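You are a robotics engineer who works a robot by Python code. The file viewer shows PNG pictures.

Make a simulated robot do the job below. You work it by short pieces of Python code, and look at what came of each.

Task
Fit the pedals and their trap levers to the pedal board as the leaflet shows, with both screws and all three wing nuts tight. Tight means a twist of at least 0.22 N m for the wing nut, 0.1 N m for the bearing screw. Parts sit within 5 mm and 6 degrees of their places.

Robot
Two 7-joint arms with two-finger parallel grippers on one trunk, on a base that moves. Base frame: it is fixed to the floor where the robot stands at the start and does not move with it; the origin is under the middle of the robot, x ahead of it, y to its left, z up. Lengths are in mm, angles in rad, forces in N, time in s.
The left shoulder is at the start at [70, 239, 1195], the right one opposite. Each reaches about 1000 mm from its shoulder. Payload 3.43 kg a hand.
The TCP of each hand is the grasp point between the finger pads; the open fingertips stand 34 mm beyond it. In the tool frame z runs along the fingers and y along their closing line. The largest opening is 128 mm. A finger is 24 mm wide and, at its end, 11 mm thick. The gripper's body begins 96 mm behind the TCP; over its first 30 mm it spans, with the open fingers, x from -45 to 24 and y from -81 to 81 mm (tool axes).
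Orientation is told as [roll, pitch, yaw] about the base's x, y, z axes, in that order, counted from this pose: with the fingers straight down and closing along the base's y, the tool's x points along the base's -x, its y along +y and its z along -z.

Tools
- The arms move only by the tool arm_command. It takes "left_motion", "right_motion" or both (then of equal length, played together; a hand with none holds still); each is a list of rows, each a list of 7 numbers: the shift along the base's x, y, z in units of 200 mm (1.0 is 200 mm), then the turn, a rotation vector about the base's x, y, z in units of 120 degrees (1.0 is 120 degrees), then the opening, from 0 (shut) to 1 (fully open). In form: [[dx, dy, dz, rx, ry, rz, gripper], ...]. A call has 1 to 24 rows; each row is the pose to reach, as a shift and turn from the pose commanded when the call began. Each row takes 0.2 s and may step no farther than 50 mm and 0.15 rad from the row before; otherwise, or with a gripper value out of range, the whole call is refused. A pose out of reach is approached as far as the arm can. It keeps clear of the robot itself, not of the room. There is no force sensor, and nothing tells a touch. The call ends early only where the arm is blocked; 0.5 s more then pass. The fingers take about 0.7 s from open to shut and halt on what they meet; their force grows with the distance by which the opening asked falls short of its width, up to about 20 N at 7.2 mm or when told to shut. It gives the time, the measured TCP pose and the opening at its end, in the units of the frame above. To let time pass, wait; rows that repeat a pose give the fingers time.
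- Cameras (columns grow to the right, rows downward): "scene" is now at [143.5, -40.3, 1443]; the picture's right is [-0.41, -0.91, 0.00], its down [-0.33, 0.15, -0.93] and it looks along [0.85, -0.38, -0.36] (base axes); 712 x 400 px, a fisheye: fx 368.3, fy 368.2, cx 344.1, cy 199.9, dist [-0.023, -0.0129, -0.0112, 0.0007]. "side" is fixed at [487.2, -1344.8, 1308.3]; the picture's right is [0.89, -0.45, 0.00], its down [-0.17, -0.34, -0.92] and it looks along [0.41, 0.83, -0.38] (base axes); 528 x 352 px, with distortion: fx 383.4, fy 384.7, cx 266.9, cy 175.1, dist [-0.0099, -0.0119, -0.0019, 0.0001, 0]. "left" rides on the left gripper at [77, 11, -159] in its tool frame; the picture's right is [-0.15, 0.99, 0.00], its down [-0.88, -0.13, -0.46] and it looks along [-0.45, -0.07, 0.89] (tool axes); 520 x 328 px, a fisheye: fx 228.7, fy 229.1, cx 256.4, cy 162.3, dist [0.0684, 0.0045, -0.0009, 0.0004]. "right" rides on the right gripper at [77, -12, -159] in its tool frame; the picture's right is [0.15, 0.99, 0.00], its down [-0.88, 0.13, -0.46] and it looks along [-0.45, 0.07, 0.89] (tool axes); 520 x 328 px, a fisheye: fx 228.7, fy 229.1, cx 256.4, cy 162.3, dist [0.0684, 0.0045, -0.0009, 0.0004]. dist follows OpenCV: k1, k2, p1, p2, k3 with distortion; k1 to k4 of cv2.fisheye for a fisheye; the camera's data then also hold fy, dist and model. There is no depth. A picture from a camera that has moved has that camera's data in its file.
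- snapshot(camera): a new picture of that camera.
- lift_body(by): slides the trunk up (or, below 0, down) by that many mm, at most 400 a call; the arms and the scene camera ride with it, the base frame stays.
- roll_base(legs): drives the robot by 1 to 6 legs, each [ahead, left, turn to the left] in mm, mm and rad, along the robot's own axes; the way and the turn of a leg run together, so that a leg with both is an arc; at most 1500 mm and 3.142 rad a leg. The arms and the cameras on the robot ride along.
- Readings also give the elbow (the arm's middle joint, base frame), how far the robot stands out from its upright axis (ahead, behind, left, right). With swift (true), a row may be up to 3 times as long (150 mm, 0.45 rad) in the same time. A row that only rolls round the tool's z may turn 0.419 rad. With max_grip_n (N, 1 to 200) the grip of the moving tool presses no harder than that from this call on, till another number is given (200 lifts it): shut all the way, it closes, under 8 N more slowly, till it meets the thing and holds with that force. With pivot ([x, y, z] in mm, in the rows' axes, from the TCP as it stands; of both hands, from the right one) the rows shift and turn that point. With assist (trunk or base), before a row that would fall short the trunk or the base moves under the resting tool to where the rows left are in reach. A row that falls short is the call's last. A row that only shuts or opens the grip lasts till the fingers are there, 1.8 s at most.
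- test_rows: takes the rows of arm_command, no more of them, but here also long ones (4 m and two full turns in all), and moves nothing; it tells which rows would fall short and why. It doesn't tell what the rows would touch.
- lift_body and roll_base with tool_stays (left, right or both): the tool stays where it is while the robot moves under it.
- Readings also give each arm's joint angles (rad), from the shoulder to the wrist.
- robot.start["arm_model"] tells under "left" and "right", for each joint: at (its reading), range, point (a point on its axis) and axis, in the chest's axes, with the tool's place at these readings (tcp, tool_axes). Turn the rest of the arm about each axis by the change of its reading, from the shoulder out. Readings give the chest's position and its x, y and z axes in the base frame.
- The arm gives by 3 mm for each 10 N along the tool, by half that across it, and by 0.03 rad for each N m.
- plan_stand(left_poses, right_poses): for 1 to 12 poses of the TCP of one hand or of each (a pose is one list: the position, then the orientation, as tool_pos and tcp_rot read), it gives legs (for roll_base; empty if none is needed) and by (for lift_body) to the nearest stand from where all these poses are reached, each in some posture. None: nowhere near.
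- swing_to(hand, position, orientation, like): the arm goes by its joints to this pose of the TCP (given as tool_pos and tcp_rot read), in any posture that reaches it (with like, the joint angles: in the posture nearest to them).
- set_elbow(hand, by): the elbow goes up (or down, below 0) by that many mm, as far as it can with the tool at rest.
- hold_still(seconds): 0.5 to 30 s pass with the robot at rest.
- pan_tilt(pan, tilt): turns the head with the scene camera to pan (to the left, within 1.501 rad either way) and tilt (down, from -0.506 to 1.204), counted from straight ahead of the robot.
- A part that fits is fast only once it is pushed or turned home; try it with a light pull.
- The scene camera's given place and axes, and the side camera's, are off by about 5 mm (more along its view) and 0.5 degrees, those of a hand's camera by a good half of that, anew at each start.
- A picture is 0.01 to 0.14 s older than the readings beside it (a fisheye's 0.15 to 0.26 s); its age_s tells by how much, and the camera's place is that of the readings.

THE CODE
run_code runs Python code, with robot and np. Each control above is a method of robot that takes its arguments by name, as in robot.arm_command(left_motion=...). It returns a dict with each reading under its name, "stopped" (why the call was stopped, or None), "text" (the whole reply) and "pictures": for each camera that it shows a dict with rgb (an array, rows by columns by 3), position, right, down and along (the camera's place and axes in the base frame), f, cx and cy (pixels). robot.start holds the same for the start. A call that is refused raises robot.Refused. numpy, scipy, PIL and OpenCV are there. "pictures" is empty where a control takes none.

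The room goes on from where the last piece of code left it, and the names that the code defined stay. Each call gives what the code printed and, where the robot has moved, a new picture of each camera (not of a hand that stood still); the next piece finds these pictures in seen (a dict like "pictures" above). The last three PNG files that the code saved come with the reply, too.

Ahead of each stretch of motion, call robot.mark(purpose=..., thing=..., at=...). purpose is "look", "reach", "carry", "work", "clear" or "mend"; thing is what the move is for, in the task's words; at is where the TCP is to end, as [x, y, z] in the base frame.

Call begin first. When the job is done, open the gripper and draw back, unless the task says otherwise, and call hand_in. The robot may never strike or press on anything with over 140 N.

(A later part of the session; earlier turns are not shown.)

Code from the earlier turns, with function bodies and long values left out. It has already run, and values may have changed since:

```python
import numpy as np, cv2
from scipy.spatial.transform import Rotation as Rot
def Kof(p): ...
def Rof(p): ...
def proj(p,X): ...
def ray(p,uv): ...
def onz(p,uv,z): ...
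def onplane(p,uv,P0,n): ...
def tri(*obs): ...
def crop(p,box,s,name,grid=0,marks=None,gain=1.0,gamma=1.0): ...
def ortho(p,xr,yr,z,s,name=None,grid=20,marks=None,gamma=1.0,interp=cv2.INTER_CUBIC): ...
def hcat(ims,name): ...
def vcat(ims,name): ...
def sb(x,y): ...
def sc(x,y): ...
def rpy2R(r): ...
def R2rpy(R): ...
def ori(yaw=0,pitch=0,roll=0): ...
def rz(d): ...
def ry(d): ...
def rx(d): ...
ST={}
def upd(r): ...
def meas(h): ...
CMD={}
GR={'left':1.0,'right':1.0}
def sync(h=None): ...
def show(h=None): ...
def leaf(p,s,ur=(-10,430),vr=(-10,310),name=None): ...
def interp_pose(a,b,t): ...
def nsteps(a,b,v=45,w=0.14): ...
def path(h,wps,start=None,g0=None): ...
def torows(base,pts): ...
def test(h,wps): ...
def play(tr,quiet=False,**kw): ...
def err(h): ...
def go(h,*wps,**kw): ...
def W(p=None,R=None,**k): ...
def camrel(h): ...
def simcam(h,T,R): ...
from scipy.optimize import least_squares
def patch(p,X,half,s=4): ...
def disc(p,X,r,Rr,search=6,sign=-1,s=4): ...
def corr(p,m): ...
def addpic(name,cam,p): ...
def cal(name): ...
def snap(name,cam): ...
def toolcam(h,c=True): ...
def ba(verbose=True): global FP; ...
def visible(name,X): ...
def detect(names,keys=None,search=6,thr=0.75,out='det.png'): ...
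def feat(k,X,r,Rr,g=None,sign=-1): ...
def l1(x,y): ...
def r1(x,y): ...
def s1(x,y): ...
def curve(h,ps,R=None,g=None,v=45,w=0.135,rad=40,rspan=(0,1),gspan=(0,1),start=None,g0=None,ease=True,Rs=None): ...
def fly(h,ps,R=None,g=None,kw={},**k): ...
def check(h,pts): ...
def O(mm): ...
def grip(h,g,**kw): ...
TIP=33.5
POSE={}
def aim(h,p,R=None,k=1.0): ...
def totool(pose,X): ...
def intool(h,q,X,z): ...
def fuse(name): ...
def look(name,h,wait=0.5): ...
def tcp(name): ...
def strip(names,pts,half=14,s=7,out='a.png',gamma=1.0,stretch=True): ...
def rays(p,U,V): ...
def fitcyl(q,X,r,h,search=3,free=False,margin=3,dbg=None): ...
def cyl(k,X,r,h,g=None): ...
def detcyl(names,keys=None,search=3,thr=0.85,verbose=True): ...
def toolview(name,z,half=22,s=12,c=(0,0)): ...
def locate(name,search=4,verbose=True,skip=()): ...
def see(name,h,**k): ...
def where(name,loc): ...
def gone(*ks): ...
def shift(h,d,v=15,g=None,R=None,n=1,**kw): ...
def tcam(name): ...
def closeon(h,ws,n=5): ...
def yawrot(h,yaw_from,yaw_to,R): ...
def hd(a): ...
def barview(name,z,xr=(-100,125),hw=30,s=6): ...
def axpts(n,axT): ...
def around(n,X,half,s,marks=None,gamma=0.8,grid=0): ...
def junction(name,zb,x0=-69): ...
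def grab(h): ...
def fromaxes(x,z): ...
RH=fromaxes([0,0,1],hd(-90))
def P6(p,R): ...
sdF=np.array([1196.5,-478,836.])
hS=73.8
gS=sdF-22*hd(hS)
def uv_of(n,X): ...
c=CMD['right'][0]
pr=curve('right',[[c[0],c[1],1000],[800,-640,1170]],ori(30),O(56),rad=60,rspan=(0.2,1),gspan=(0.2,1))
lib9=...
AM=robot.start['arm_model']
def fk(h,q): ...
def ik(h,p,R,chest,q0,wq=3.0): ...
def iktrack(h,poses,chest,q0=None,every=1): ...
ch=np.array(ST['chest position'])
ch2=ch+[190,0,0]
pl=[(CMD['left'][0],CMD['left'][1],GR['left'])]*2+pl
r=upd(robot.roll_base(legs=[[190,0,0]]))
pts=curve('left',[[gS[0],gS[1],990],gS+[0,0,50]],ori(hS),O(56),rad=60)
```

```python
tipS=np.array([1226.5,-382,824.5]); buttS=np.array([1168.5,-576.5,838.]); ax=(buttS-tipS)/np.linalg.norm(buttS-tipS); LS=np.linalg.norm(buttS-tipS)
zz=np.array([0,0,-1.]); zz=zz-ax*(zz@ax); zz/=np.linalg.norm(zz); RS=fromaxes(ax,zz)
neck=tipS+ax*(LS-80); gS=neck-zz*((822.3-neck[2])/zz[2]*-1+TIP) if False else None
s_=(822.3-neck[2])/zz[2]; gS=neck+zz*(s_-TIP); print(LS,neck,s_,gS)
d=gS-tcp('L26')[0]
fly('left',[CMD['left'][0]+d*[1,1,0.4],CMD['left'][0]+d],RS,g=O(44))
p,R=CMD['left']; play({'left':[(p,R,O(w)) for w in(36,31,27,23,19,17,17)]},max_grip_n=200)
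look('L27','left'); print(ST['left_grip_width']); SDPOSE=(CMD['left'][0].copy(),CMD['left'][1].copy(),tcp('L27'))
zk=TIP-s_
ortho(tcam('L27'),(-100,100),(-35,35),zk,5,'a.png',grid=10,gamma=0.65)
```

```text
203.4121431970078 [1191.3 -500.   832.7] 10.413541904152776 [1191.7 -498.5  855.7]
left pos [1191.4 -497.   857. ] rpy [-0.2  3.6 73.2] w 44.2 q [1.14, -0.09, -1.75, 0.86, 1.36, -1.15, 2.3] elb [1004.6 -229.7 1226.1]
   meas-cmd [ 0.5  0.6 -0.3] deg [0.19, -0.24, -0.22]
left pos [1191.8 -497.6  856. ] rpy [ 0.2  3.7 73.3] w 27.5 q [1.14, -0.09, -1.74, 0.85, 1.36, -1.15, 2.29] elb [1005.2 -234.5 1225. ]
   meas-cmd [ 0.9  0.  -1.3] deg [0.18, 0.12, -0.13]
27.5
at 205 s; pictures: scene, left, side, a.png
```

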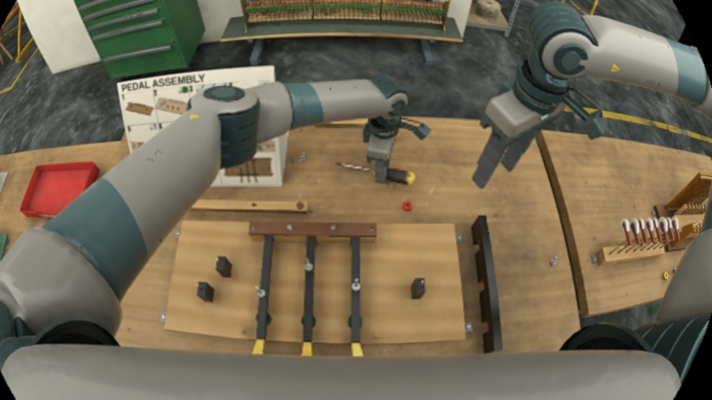

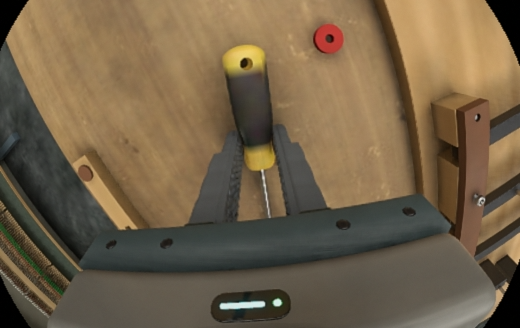

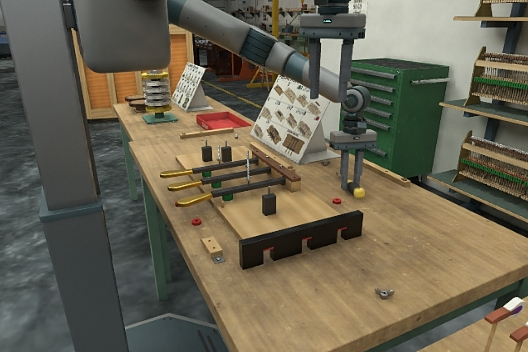

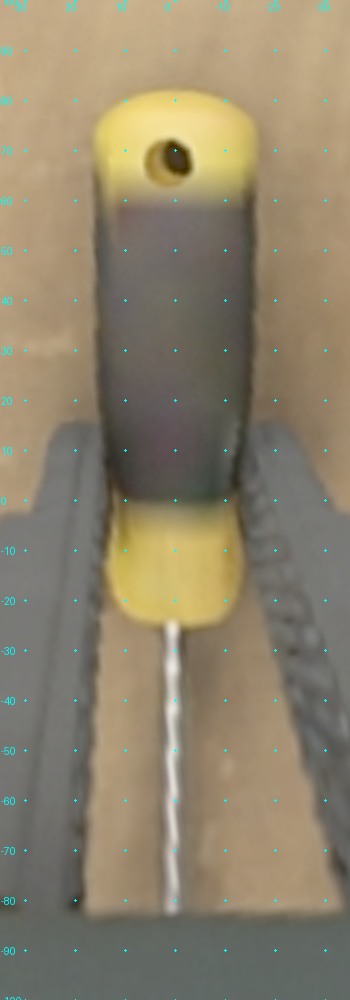

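```python
HO=np.array([1015.8,-286+23.1,1045.]); c=CMD['left'][0]
robot.mark(purpose='carry',thing='screwdriver',at=list(HO))
pts=curve('left',[[c[0]-5,c[1]+10,975],[1080,-350,1045],HO],RH,rad=70,rspan=(0.12,0.97))
for p,R,g_ in pts[::2]: print(p,p+R@[-122,0,23],p+R@[0,0,-236])
if check('left',pts):
    play({'left':pts}); look('L28','left'); show('left')
    snap('S10','scene'); snap('D4','side'); snap('R34','right'); locate('S10'); locate('R34'); locate('L28')
    ortho(tcam('L28'),(-100,100),(-35,35),zk,4,'a.png',grid=10,gamma=0.65)
```

```text
[1189.8 -495.5  882.7] [1224.1 -380.3  851.6] [1194.3 -480.5 1118.1]
[1184.1 -486.2  947.7] [1214.  -378.2  894.4] [1194.  -426.6 1175.8]
[1160.4 -454.5  990.8] [1183.5 -363.   910.2] [1174.9 -337.4 1195.2]
[1126.8 -410.8 1014.1] [1143.1 -342.6  911.6] [1142.6 -244.2 1180.4]
[1092.7 -366.3 1034.8] [1102.6 -326.6  917.6] [1106.3 -161.8 1151.7]
[1057.3 -319.2 1044.5] [1061.6 -310.9  920.7] [1065.5  -91.  1103.9]
[1024.8 -275.1 1045. ] [1025.  -296.4  922.7] [1025.3  -39.2 1048.3]
14 rows: every row is in reach
left pos [1015.7 -262.5 1044.7] rpy [-128.8   89.7  -38.3] w 27.5 q [0.32, 0.86, -0.8, 1.74, 2.55, -0.94, 1.32] elb [ 734.9  149.2 1132.8]
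   meas-cmd [-0.1  0.4 -0.3] deg [-0.17, -0.21, 0.53]
left pos [1015.7 -262.7 1044.8] rpy [-129.5   89.8  -39.2] w 27.5 q [0.32, 0.86, -0.8, 1.74, 2.55, -0.94, 1.32] elb [ 734.9  149.2 1132.8]
S10 marks {'r3': 0.4, 'tL1': 0.3, 'tR': 0.2, 'dL': 0.1, 'dR': 0.1}
R34 marks {'r1': 0.2, 'r2': 0.2, 'r3': 0.5, 'lb_mid': 0.1, 'knot': 0.1, 'tL2': 0.5, 'tR': 0.3}
   tcp [ 988.  -639.5 1170.9] rpy [-0.18, -0.05, 29.74] cmd [ 987.3 -641.4 1171.4]
L28 no landmarks
at 210 s; pictures: scene, left, side, a.png
```

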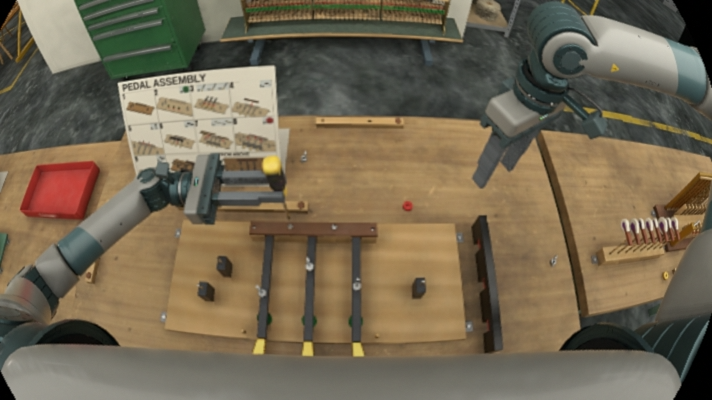

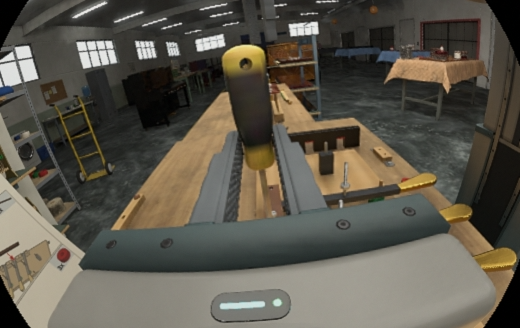

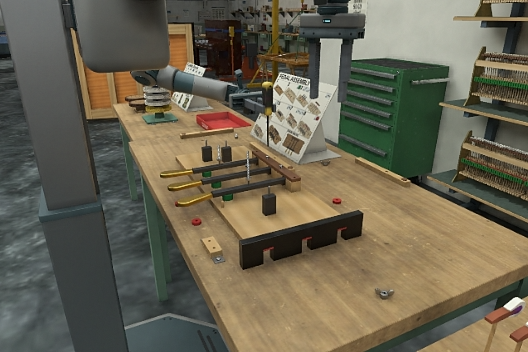

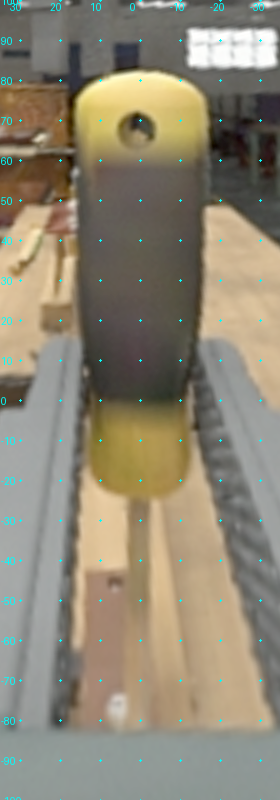

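```python
mk=[where('L28',[x,0,23.1]) for x in(82,50,0,-24,-70,-122)]; print(np.array(mk))
def box(n,mk,pad,s,gamma=0.8):
    q=cal(n); uv=proj(q,mk); a=np.floor(uv.min(0)-pad).astype(int); b=np.ceil(uv.max(0)+pad).astype(int)
    return crop(q,(a[0],a[1],b[0],b[1]),s,None,marks=uv,gamma=gamma)
hcat([box('S10',mk,16,10),box('D4',mk,16,10),box('R34',mk[2:],16,7)],'a.png')
```

```text
[[1015.7 -286.1 1126.2]
 [1015.7 -286.1 1094.2]
 [1015.8 -286.1 1044.2]
 [1015.8 -286.2 1020.2]
 [1015.8 -286.2  974.2]
 [1015.9 -286.3  922.2]]
at 210 s; pictures: a.png
```

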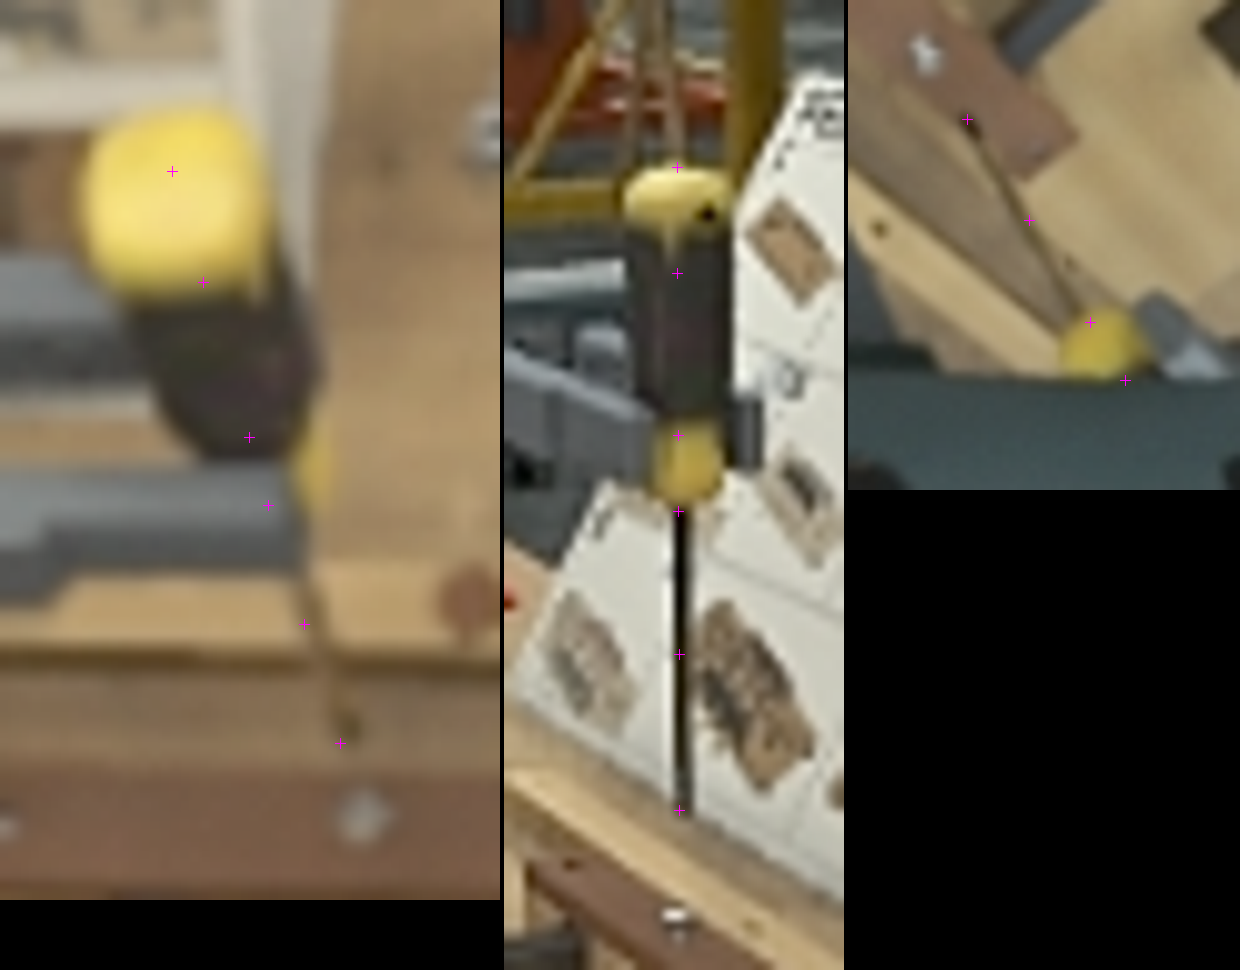

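```python
robot.mark(purpose='reach',thing='screwdriver',at=[1015.8,-286.5,1103])
pts=curve('right',[[1015,-286,1190],[1015,-286,1150]],ori(60),O(60),rad=25,rspan=(0,0.8))
if check('right',pts):
    play({'right':pts}); see('R35','right')
    zt=tcp('R35')[0][2]-1120; print(totool(tcp('R35'),[1015.8,-286.5,1120]))
    hcat([toolview('R35',zt,half=35,s=8)],'a.png')
```

```text
11 rows: every row is in reach
right pos [1016.3 -286.  1148.5] rpy [ 0.   0.2 59.8] w 59.8 q [1.69, 0.02, -1.75, 1.83, -1.5, 1.37, -2.39] elb [1051.4 -618.8 1449.5]
   meas-cmd [ 1.3  0.  -1.5] deg [-0.15, 0.09, -0.18]
R35 marks {'knot': 0.1, 'tL2': 0.2, 'dL': 0.2}
   tcp [1015.7 -284.8 1149. ] rpy [-0.02, 0.07, 59.76] cmd [1015. -286. 1150.]
[ 1.4 -0.9 29. ]
at 214 s; pictures: scene, right, left, side, a.png
```

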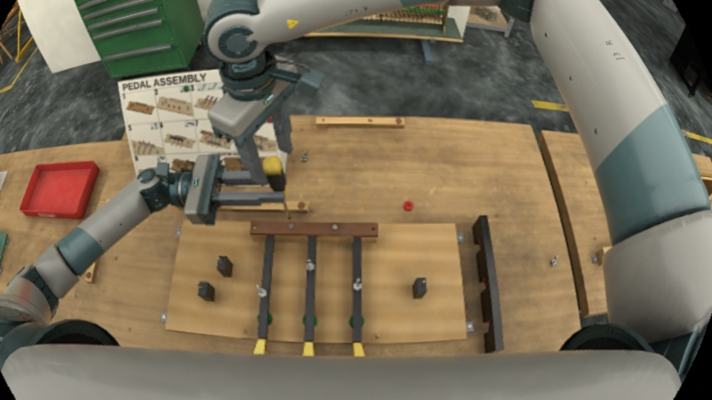

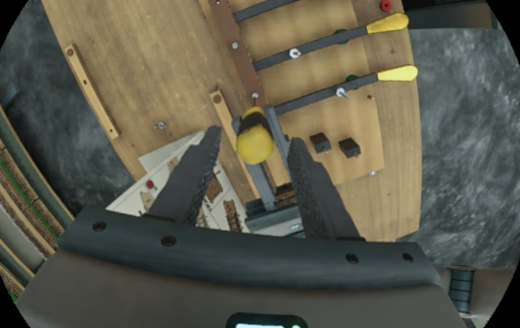

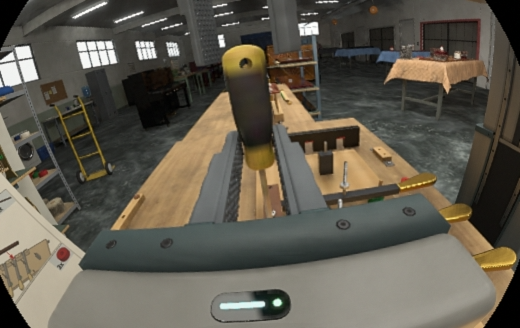

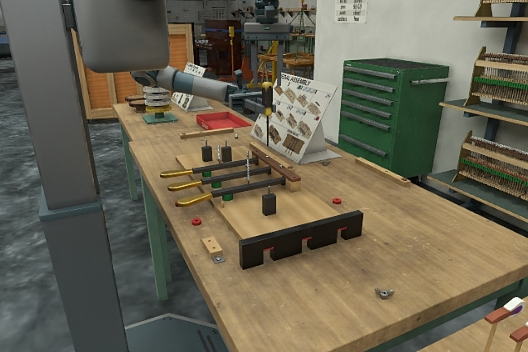

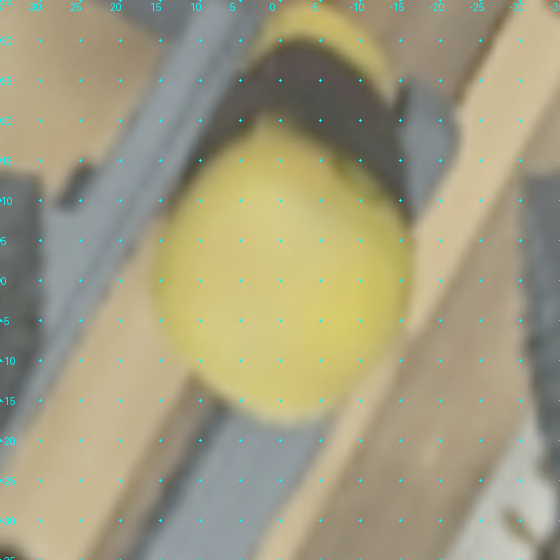

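```python
fly('right',[CMD['right'][0]+[0.2,-0.8,-15],CMD['right'][0]+[0.2,-0.8,-46]],g=O(46))
p,R=CMD['right']; play({'right':[(p,R,O(w)) for w in(40,36,32,28,24,21,21)]},max_grip_n=200)
see('R36','right'); look('L29','left',0); show(); snap('D5','side'); snap('S11','scene'); locate('S11',verbose=False)
mk=[where('R36',[0,0,z]) for z in(-23,0,33,80,130,181)]; print(np.array(mk))
hcat([box('S11',mk,16,10),box('D5',mk,16,10),box('L29',mk[:4],40,4),box('R36',mk,25,6)],'a.png')
```

```text
right pos [1014.3 -287.2 1102.6] rpy [-0.4  0.1 59.8] w 46.4 q [1.62, 0.02, -1.81, 1.82, -1.59, 1.34, -2.38] elb [1052.1 -616.2 1423.8]
   meas-cmd [-0.9 -0.4 -1.4] deg [-0.3, -0.29, -0.24]
right pos [1014.5 -287.  1102.6] rpy [-0.1  0.1 60.2] w 32.7 q [1.62, 0.02, -1.82, 1.82, -1.59, 1.32, -2.39] elb [1052.9 -613.1 1425.7]
   meas-cmd [-0.7 -0.2 -1.4] deg [-0.11, -0.07, 0.16]
R36 marks {'knot': 0.1, 'tL1': 0.1, 'tL2': 0.5, 'dL': 0.3}
   tcp [1014.9 -286.2 1103.8] rpy [-0.12, -0.09, 60.12] cmd [1015.2 -286.8 1104. ]
left pos [1017.  -262.8 1043.9] rpy [-158.    89.7  -67.6] w 27.6 q [0.31, 0.85, -0.8, 1.73, 2.55, -0.94, 1.31] elb [ 736.4  147.  1138.1]
right pos [1014.5 -287.  1102.7] rpy [-0.1  0.1 60.2] w 32.7 q [1.62, 0.02, -1.82, 1.82, -1.59, 1.32, -2.39] elb [1052.9 -613.1 1425.7]
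[[1014.8 -286.2 1126.8]
 [1014.9 -286.2 1103.8]
 [1014.9 -286.2 1070.8]
 [1015.1 -286.2 1023.8]
 [1015.2 -286.1  973.8]
 [1015.3 -286.1  922.8]]
at 218 s; pictures: scene, right, left, side, a.png
```

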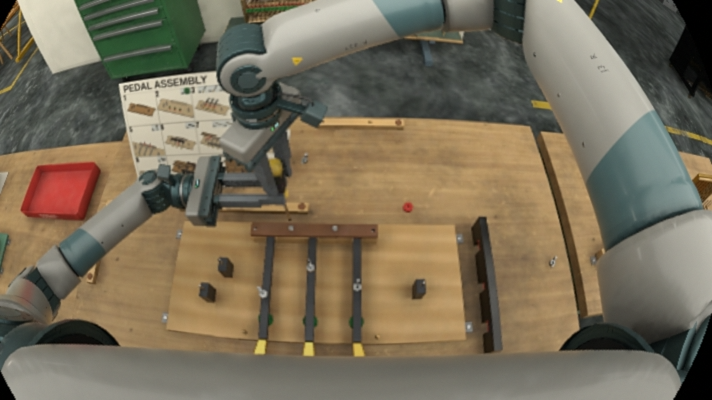

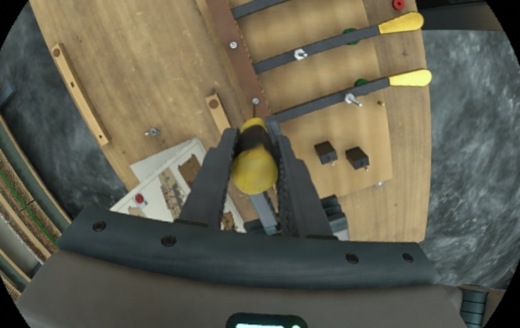

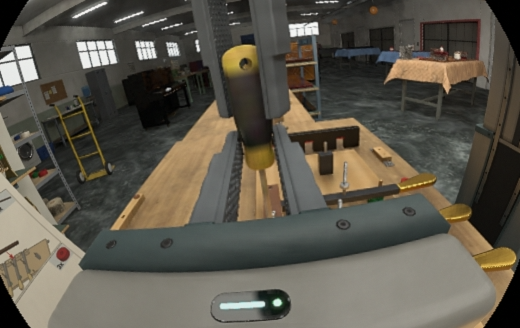

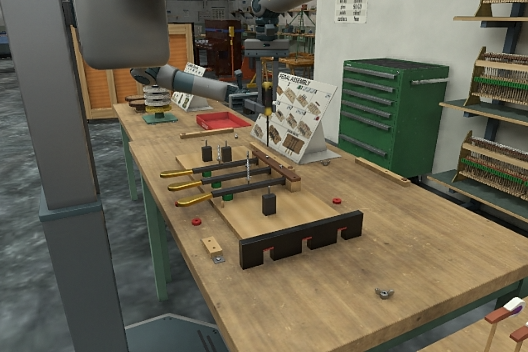

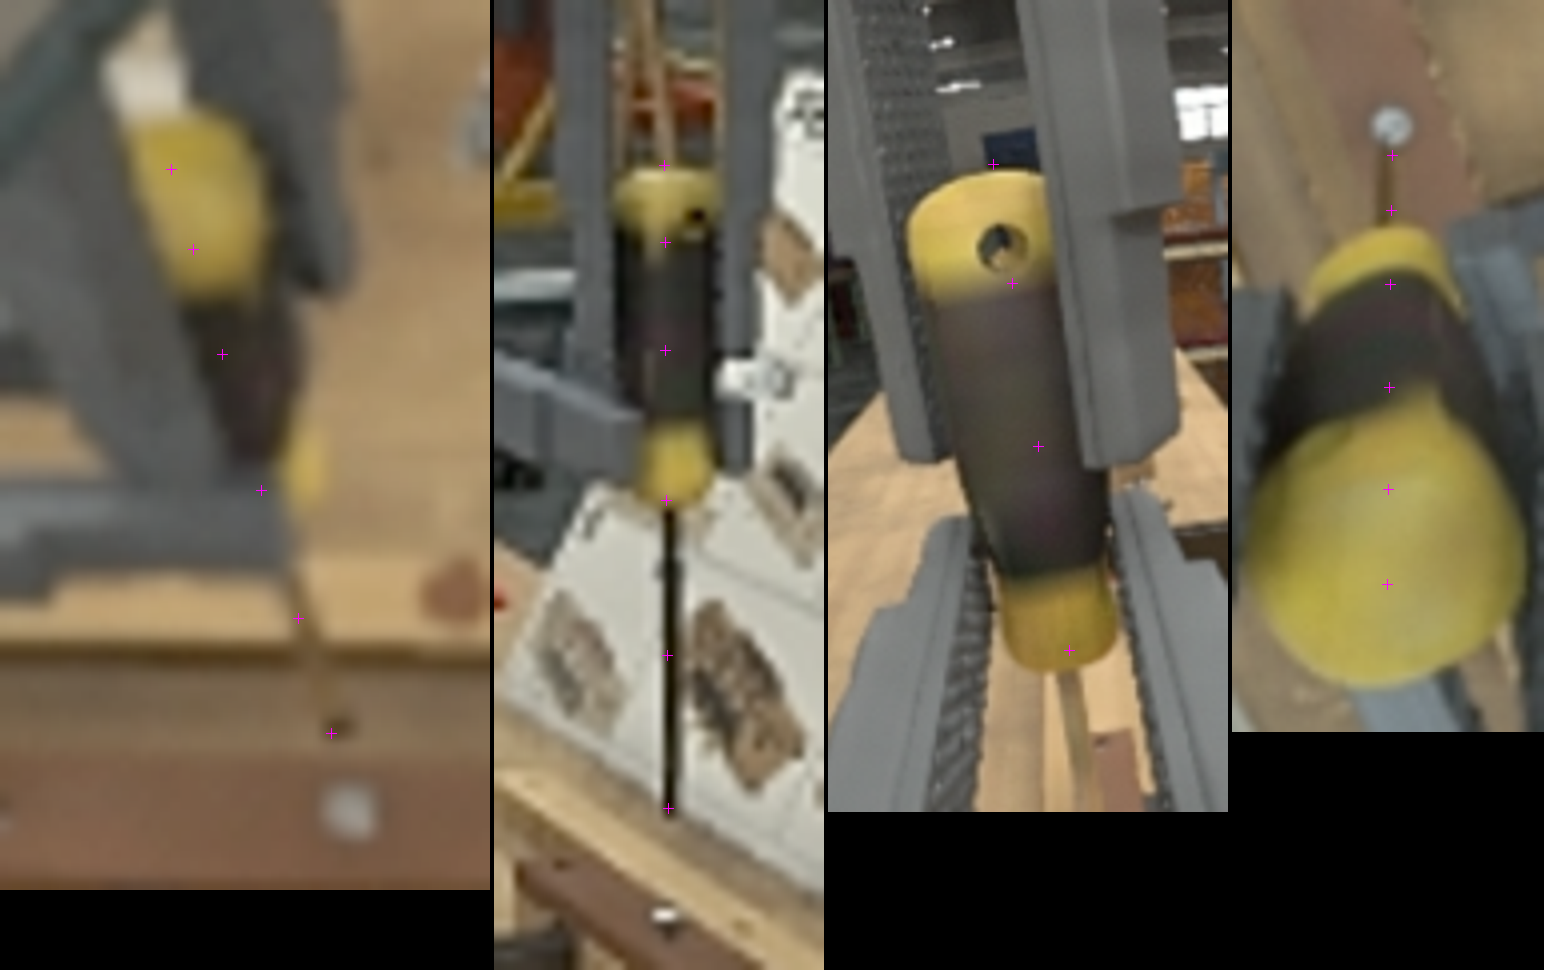

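```python
robot.mark(purpose='clear',thing='screwdriver',at=[1015.8,-212,997])
p,R=CMD['left']; play({'left':[(p,R,O(w)) for w in(34,50,70,70)]},quiet=True)
fly('left',[[p[0],-215,p[2]-3],[p[0],-212,997]],g=O(90),rad=20)
look('L30','left'); snap('R37','right'); POSE['R37']=meas('right'); fuse('R37'); locate('R37'); snap('D5','side')
mk=[where('R37',[0,0,z]) for z in(130,181)]+[[1015.8,-285.9,888]]; print(np.array(mk))
hcat([box('D5',mk,16,12),box('L30',mk,25,8),box('R37',mk,18,16)],'a.png')
```

```text
left pos [1016.2 -211.9  996.1] rpy [ 66.7  89.8 157. ] w 89.4 q [0.24, 0.83, -0.71, 1.55, 2.54, -1.13, 1.23] elb [ 719.7  138.3 1123.7]
   meas-cmd [ 0.4  0.1 -0.9] deg [0.09, 0.2, 0.36]
R37 marks {'knot': 0.1, 'tL2': 0.1, 'dL': 0.2}
   tcp [1014.7 -286.4 1103.4] rpy [-0.1, -0.07, 60.11] cmd [1015.2 -286.8 1104. ]
[[1015.  -286.4  973.4]
 [1015.1 -286.3  922.4]
 [1015.8 -285.9  888. ]]
at 222 s; pictures: scene, left, side, a.png
```

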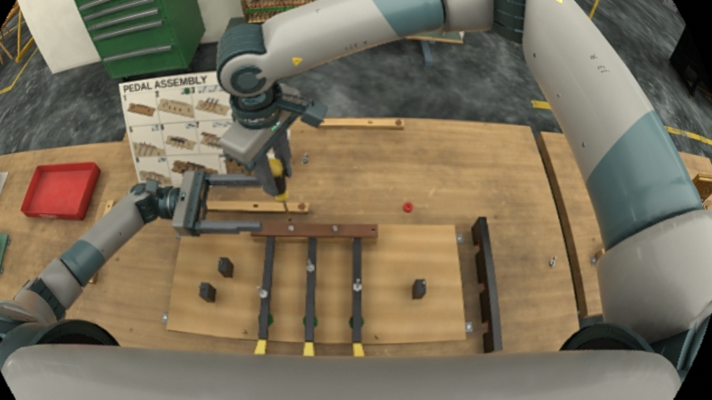

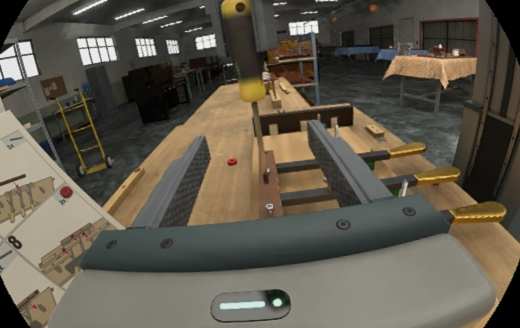

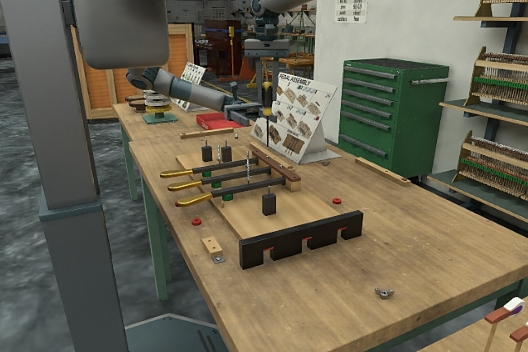

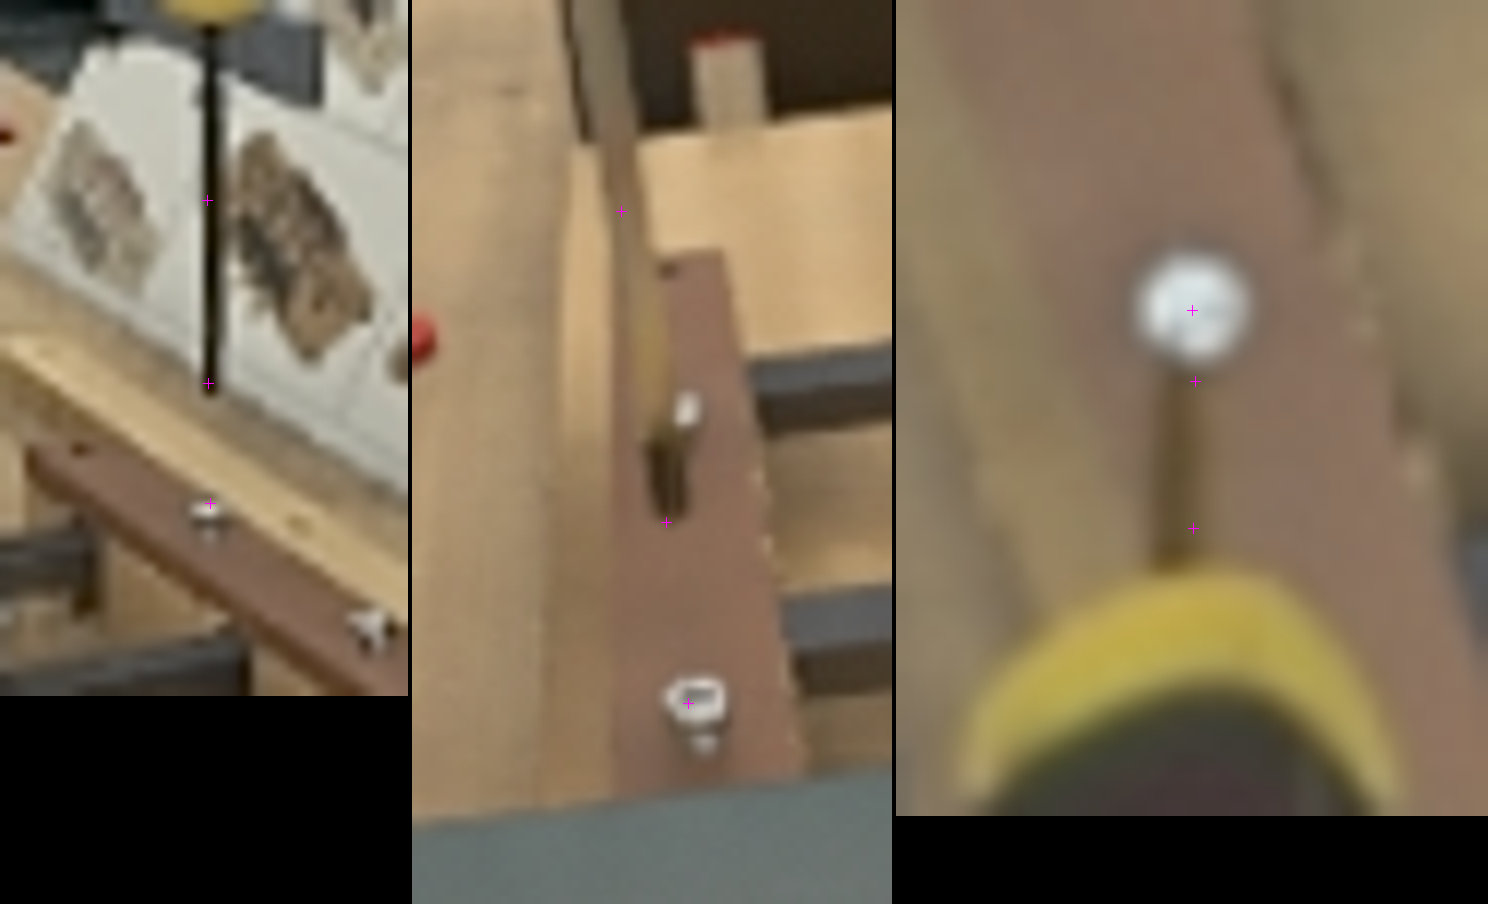

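```python
sdT=np.array([0.3,-1.2,181.]); SL=np.array([1015.7,-285.9,888.]); SR=np.array([1015.3,-380.9,888.])
robot.mark(purpose='work',thing='bearing screw',at=list(SL+[0,0,177]))
d=SL+[0,0,4]-where('R37',sdT); print(d)
fly('right',[CMD['right'][0]+d*[1,1,0.5],CMD['right'][0]+d],v=12)
see('R38','right'); snap('L31','left'); snap('D5','side')
mk=[where('R38',sdT-[0,0,30]),where('R38',sdT),SL]; print(np.array(mk))
hcat([box('D5',mk,12,20),box('L31',mk,14,16),box('R38',mk,14,20)],'a.png')
```

```text
[ -0.3   1.3 -30.4]
right pos [1015.7 -285.1 1074. ] rpy [-0.1  0.1 60.2] w 32.7 q [1.57, 0.01, -1.85, 1.8, -1.64, 1.3, -2.39] elb [1052.8 -610.7 1404.1]
   meas-cmd [0.8 0.4 0.4] deg [-0.11, -0.07, 0.16]
R38 marks {'knot': 0.1, 'tL2': 0.1, 'dL': 0.1}
   tcp [1015.5 -285.1 1073.5] rpy [-0.19, 0.01, 60.08] cmd [1014.9 -285.5 1073.6]
[[1016.8 -286.2  922.5]
 [1016.9 -286.2  892.5]
 [1015.7 -285.9  888. ]]
at 223 s; pictures: scene, right, side, a.png
```

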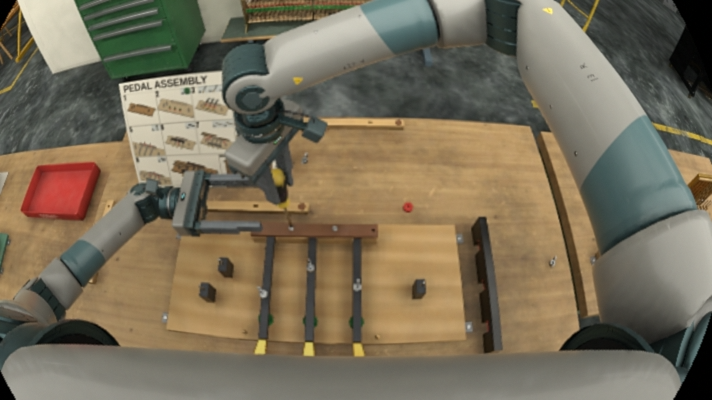

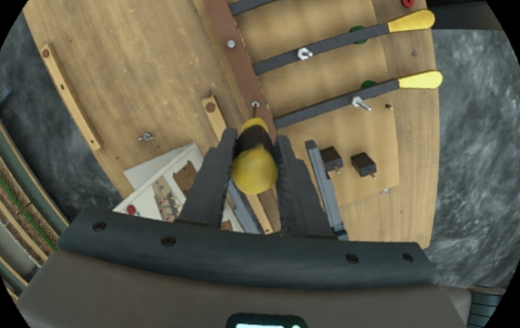

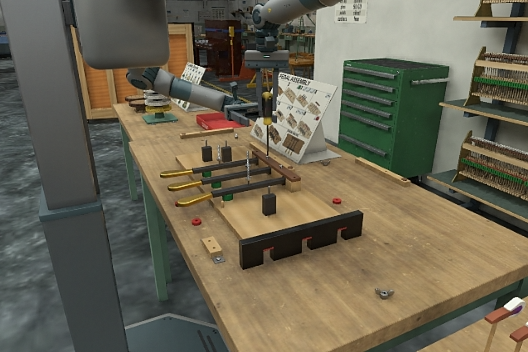

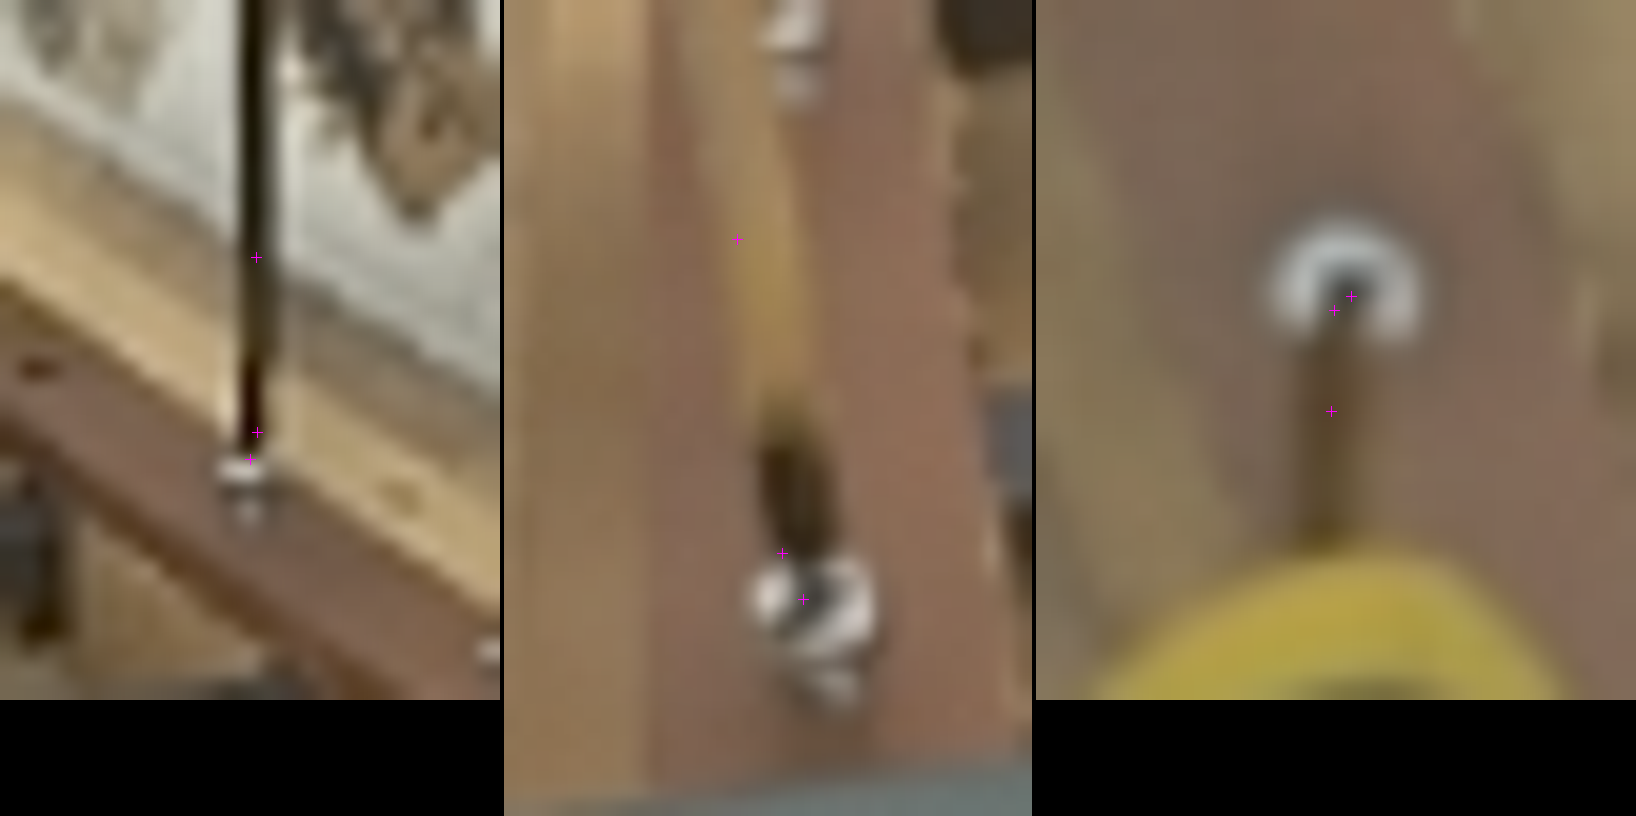

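```python
go('right',W(d=[-0.3,0,-8],v=3))
def sdlook(tag,S,wait=True):
    see('R'+tag,'right',verbose=False); snap('L'+tag,'left'); snap('D'+tag,'side')
    T=tcp('R'+tag); print('tcp',T[0],'yaw',round(np.degrees(R2rpy(T[1]))[2],1),'cmd',CMD['right'][0],'w',ST['right_grip_width'],'q7',ST['right_joint angles'][6])
    mk=[S+[0,0,22],S,S-[0,0,8.6]]
    return [box('D'+tag,mk,10,14),box('L'+tag,mk,12,14),box('R'+tag,mk,12,16),crop(cal('L'+tag),(205,0,285,110),4.5,None,gamma=0.8)]
hcat(sdlook('40',SL),'a.png')
```

```text
right pos [1014.4 -284.3 1069.4] rpy [-0.2 -0.1 60.2] w 32.7 q [1.56, 0.0, -1.86, 1.79, -1.65, 1.29, -2.39] elb [1053.7 -609.9 1406.1]
   meas-cmd [-0.2  1.2  3.8] deg [-0.06, -0.23, 0.16]
tcp [1015.4 -284.3 1069.4] yaw 60.1 cmd [1014.6 -285.5 1065.6] w 32.7 q7 -2.391
at 225 s; pictures: scene, right, side, a.png
```

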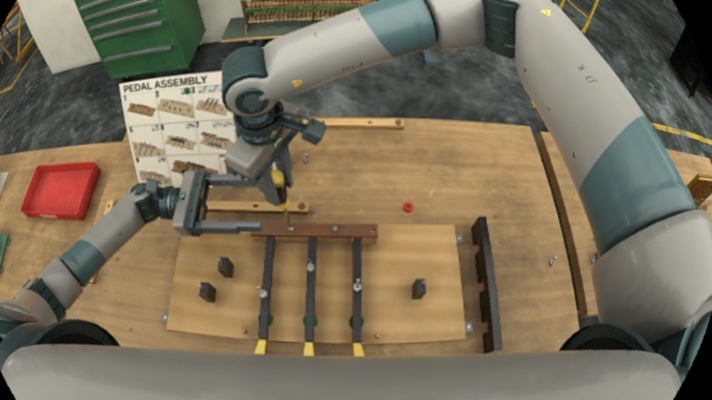

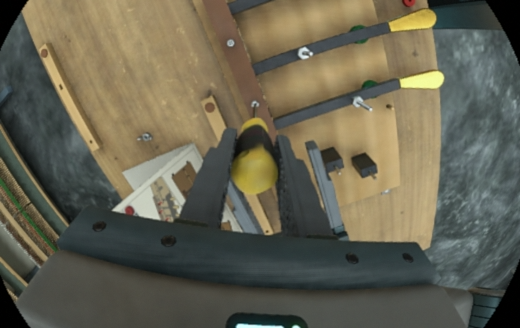

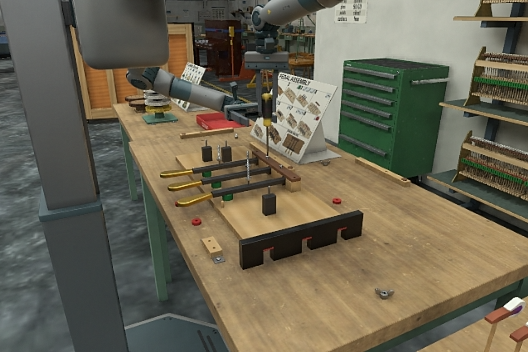

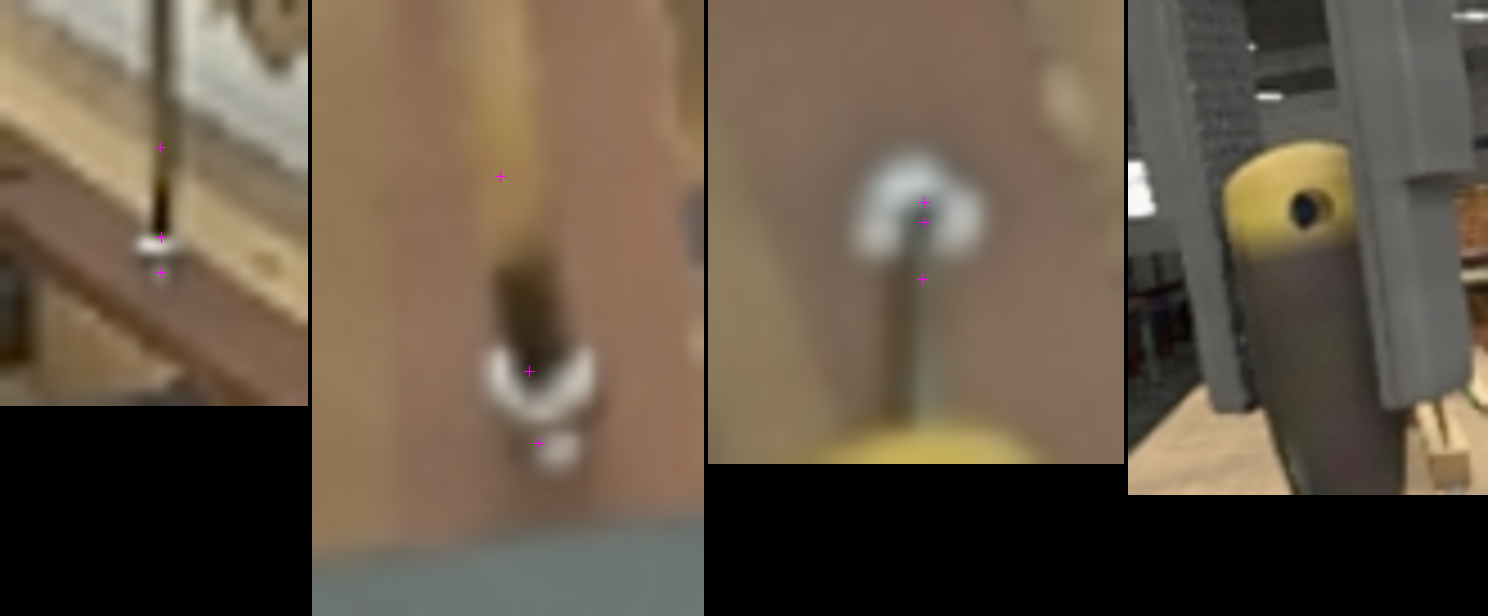

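```python
def spinpts(h,deg,dz=0,loc=(0,0,0),w=0.14,start=None,g=None,ease=True):
    p0,R0_=start or CMD[h]; C=p0+R0_@np.asarray(loc,float); n=max(1,int(np.ceil(abs(np.radians(deg))/w)))
    fr=np.arange(1,n+1)/n
    if ease and w>0.15 and n>2:
        st=np.r_[0.5,np.ones(n-1),0.5]; fr=np.cumsum(st)/st.sum()
    return [(C+rz(deg*f)@(p0-C)+[0,0,dz*f],rz(deg*f)@R0_,GR[h] if g is None else g) for f in fr]
play({'right':spinpts('right',-100,0,sdT)})
hcat(sdlook('41',SL),'a.png')
```

```text
right pos [1016.6 -285.5 1069.1] rpy [ -0.1  -0.4 -40. ] w 32.7 q [1.52, 0.01, -1.81, 1.79, -1.68, 1.36, -0.65] elb [1053.1 -611.6 1381.2]
   meas-cmd [0.1 0.1 3.5] deg [-0.3, -0.27, -0.05]
tcp [1017.  -285.  1068.9] yaw -40.1 cmd [1016.5 -285.6 1065.6] w 32.7 q7 -0.648
at 228 s; pictures: scene, right, side, a.png
```

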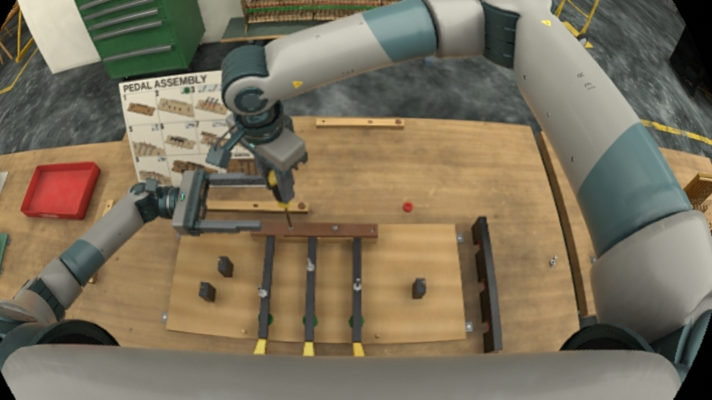

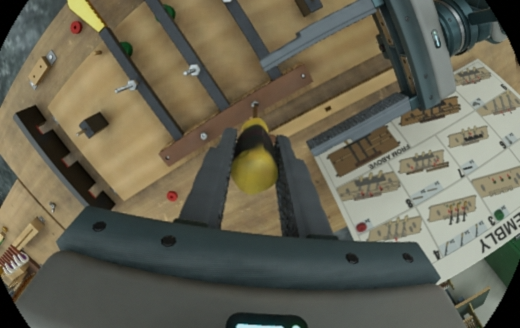

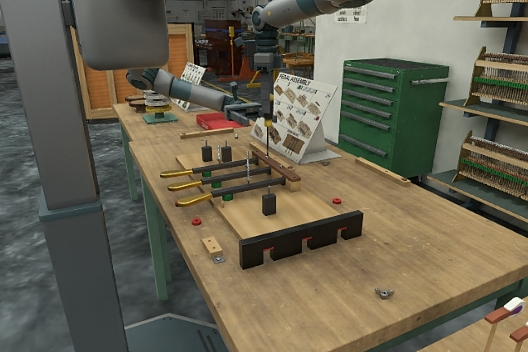

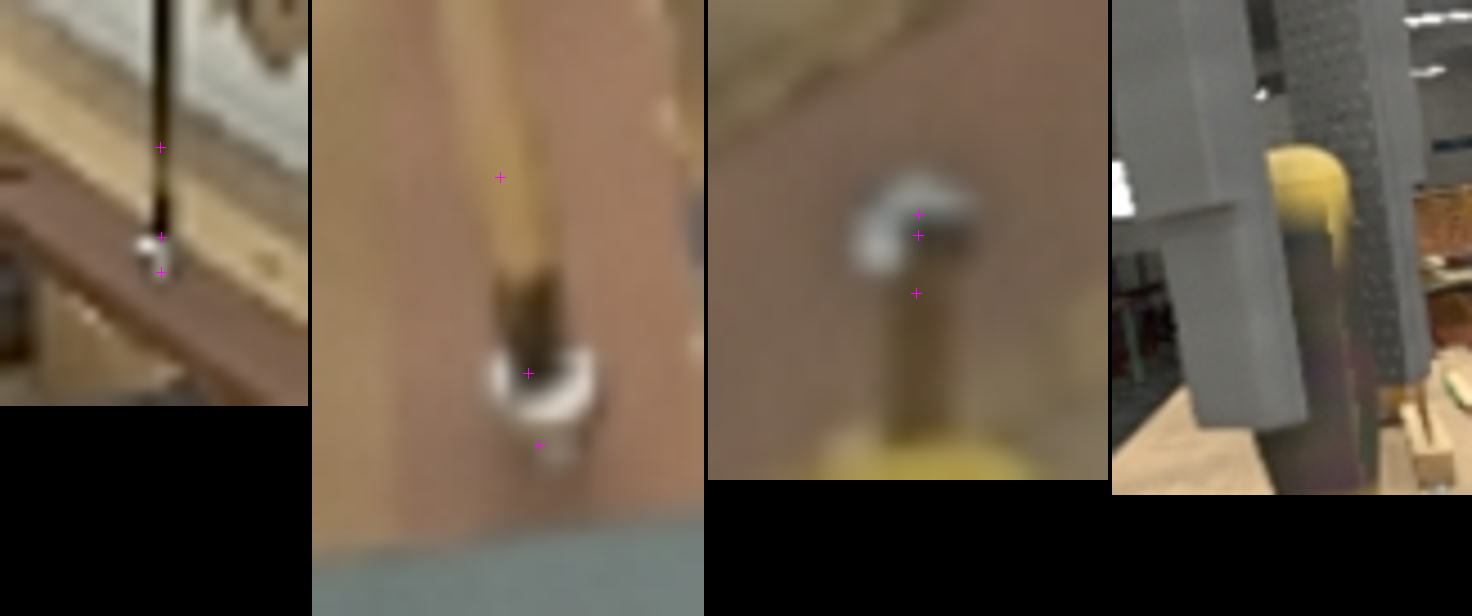

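```python
pts=spinpts('right',-170,0,sdT,w=0.4)
try: play({'right':pts})
except robot.Refused as e:
    print('refused',e); play({'right':spinpts('right',-170,0,sdT,w=0.3)},swift=True)
hcat(sdlook('42',SL),'a.png')
def headz(name,S):
    """height of the screw head's bright ring in the side-on left picture, against the cap's edge"""
    q=cal(name); u,v=proj(q,S); im=q['rgb'].astype(float); u0,v0=int(u)-6,int(v)-5
    P=im[v0:v0+10,u0:u0+14,2]; Wt=np.clip(P-np.percentile(P,30)-25,0,None)
    V,U=np.mgrid[v0:v0+10,u0:u0+14]; return round((Wt*U).sum()/Wt.sum(),2),round((Wt*V).sum()/Wt.sum(),2)
for n in('L30','L31','L40','L41','L42'): print(n,headz(n,SL),headz(n,SR))
hcat([crop(cal(n),(255,195,285,222),13,None,gamma=0.8) for n in('L31','L40','L41','L42')],'b.png')
```

```text
right pos [1015.5 -287.4 1067.5] rpy [  0.1  -0.4 150.4] w 32.7 q [1.39, 0.04, -1.67, 1.79, -1.77, 1.51, 2.28] elb [1047.8 -624.7 1333.7]
   meas-cmd [ 0.9 -0.2  1.9] deg [0.15, 0.38, 0.4]
tcp [1015.1 -286.6 1067.9] yaw 150.3 cmd [1014.6 -287.2 1065.6] w 32.7 q7 2.286
L30 (np.float64(269.31), np.float64(206.03)) (np.float64(267.93), np.float64(169.76))
L31 (np.float64(269.48), np.float64(206.4)) (np.float64(267.68), np.float64(169.98))
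L40 (np.float64(268.85), np.float64(206.98)) (np.float64(267.69), np.float64(169.97))
L41 (np.float64(269.78), np.float64(207.44)) (np.float64(267.19), np.float64(169.61))
L42 (np.float64(269.5), np.float64(207.73)) (np.float64(267.91), np.float64(170.02))
at 231 s; pictures: scene, right, side, a.png, b.png
```

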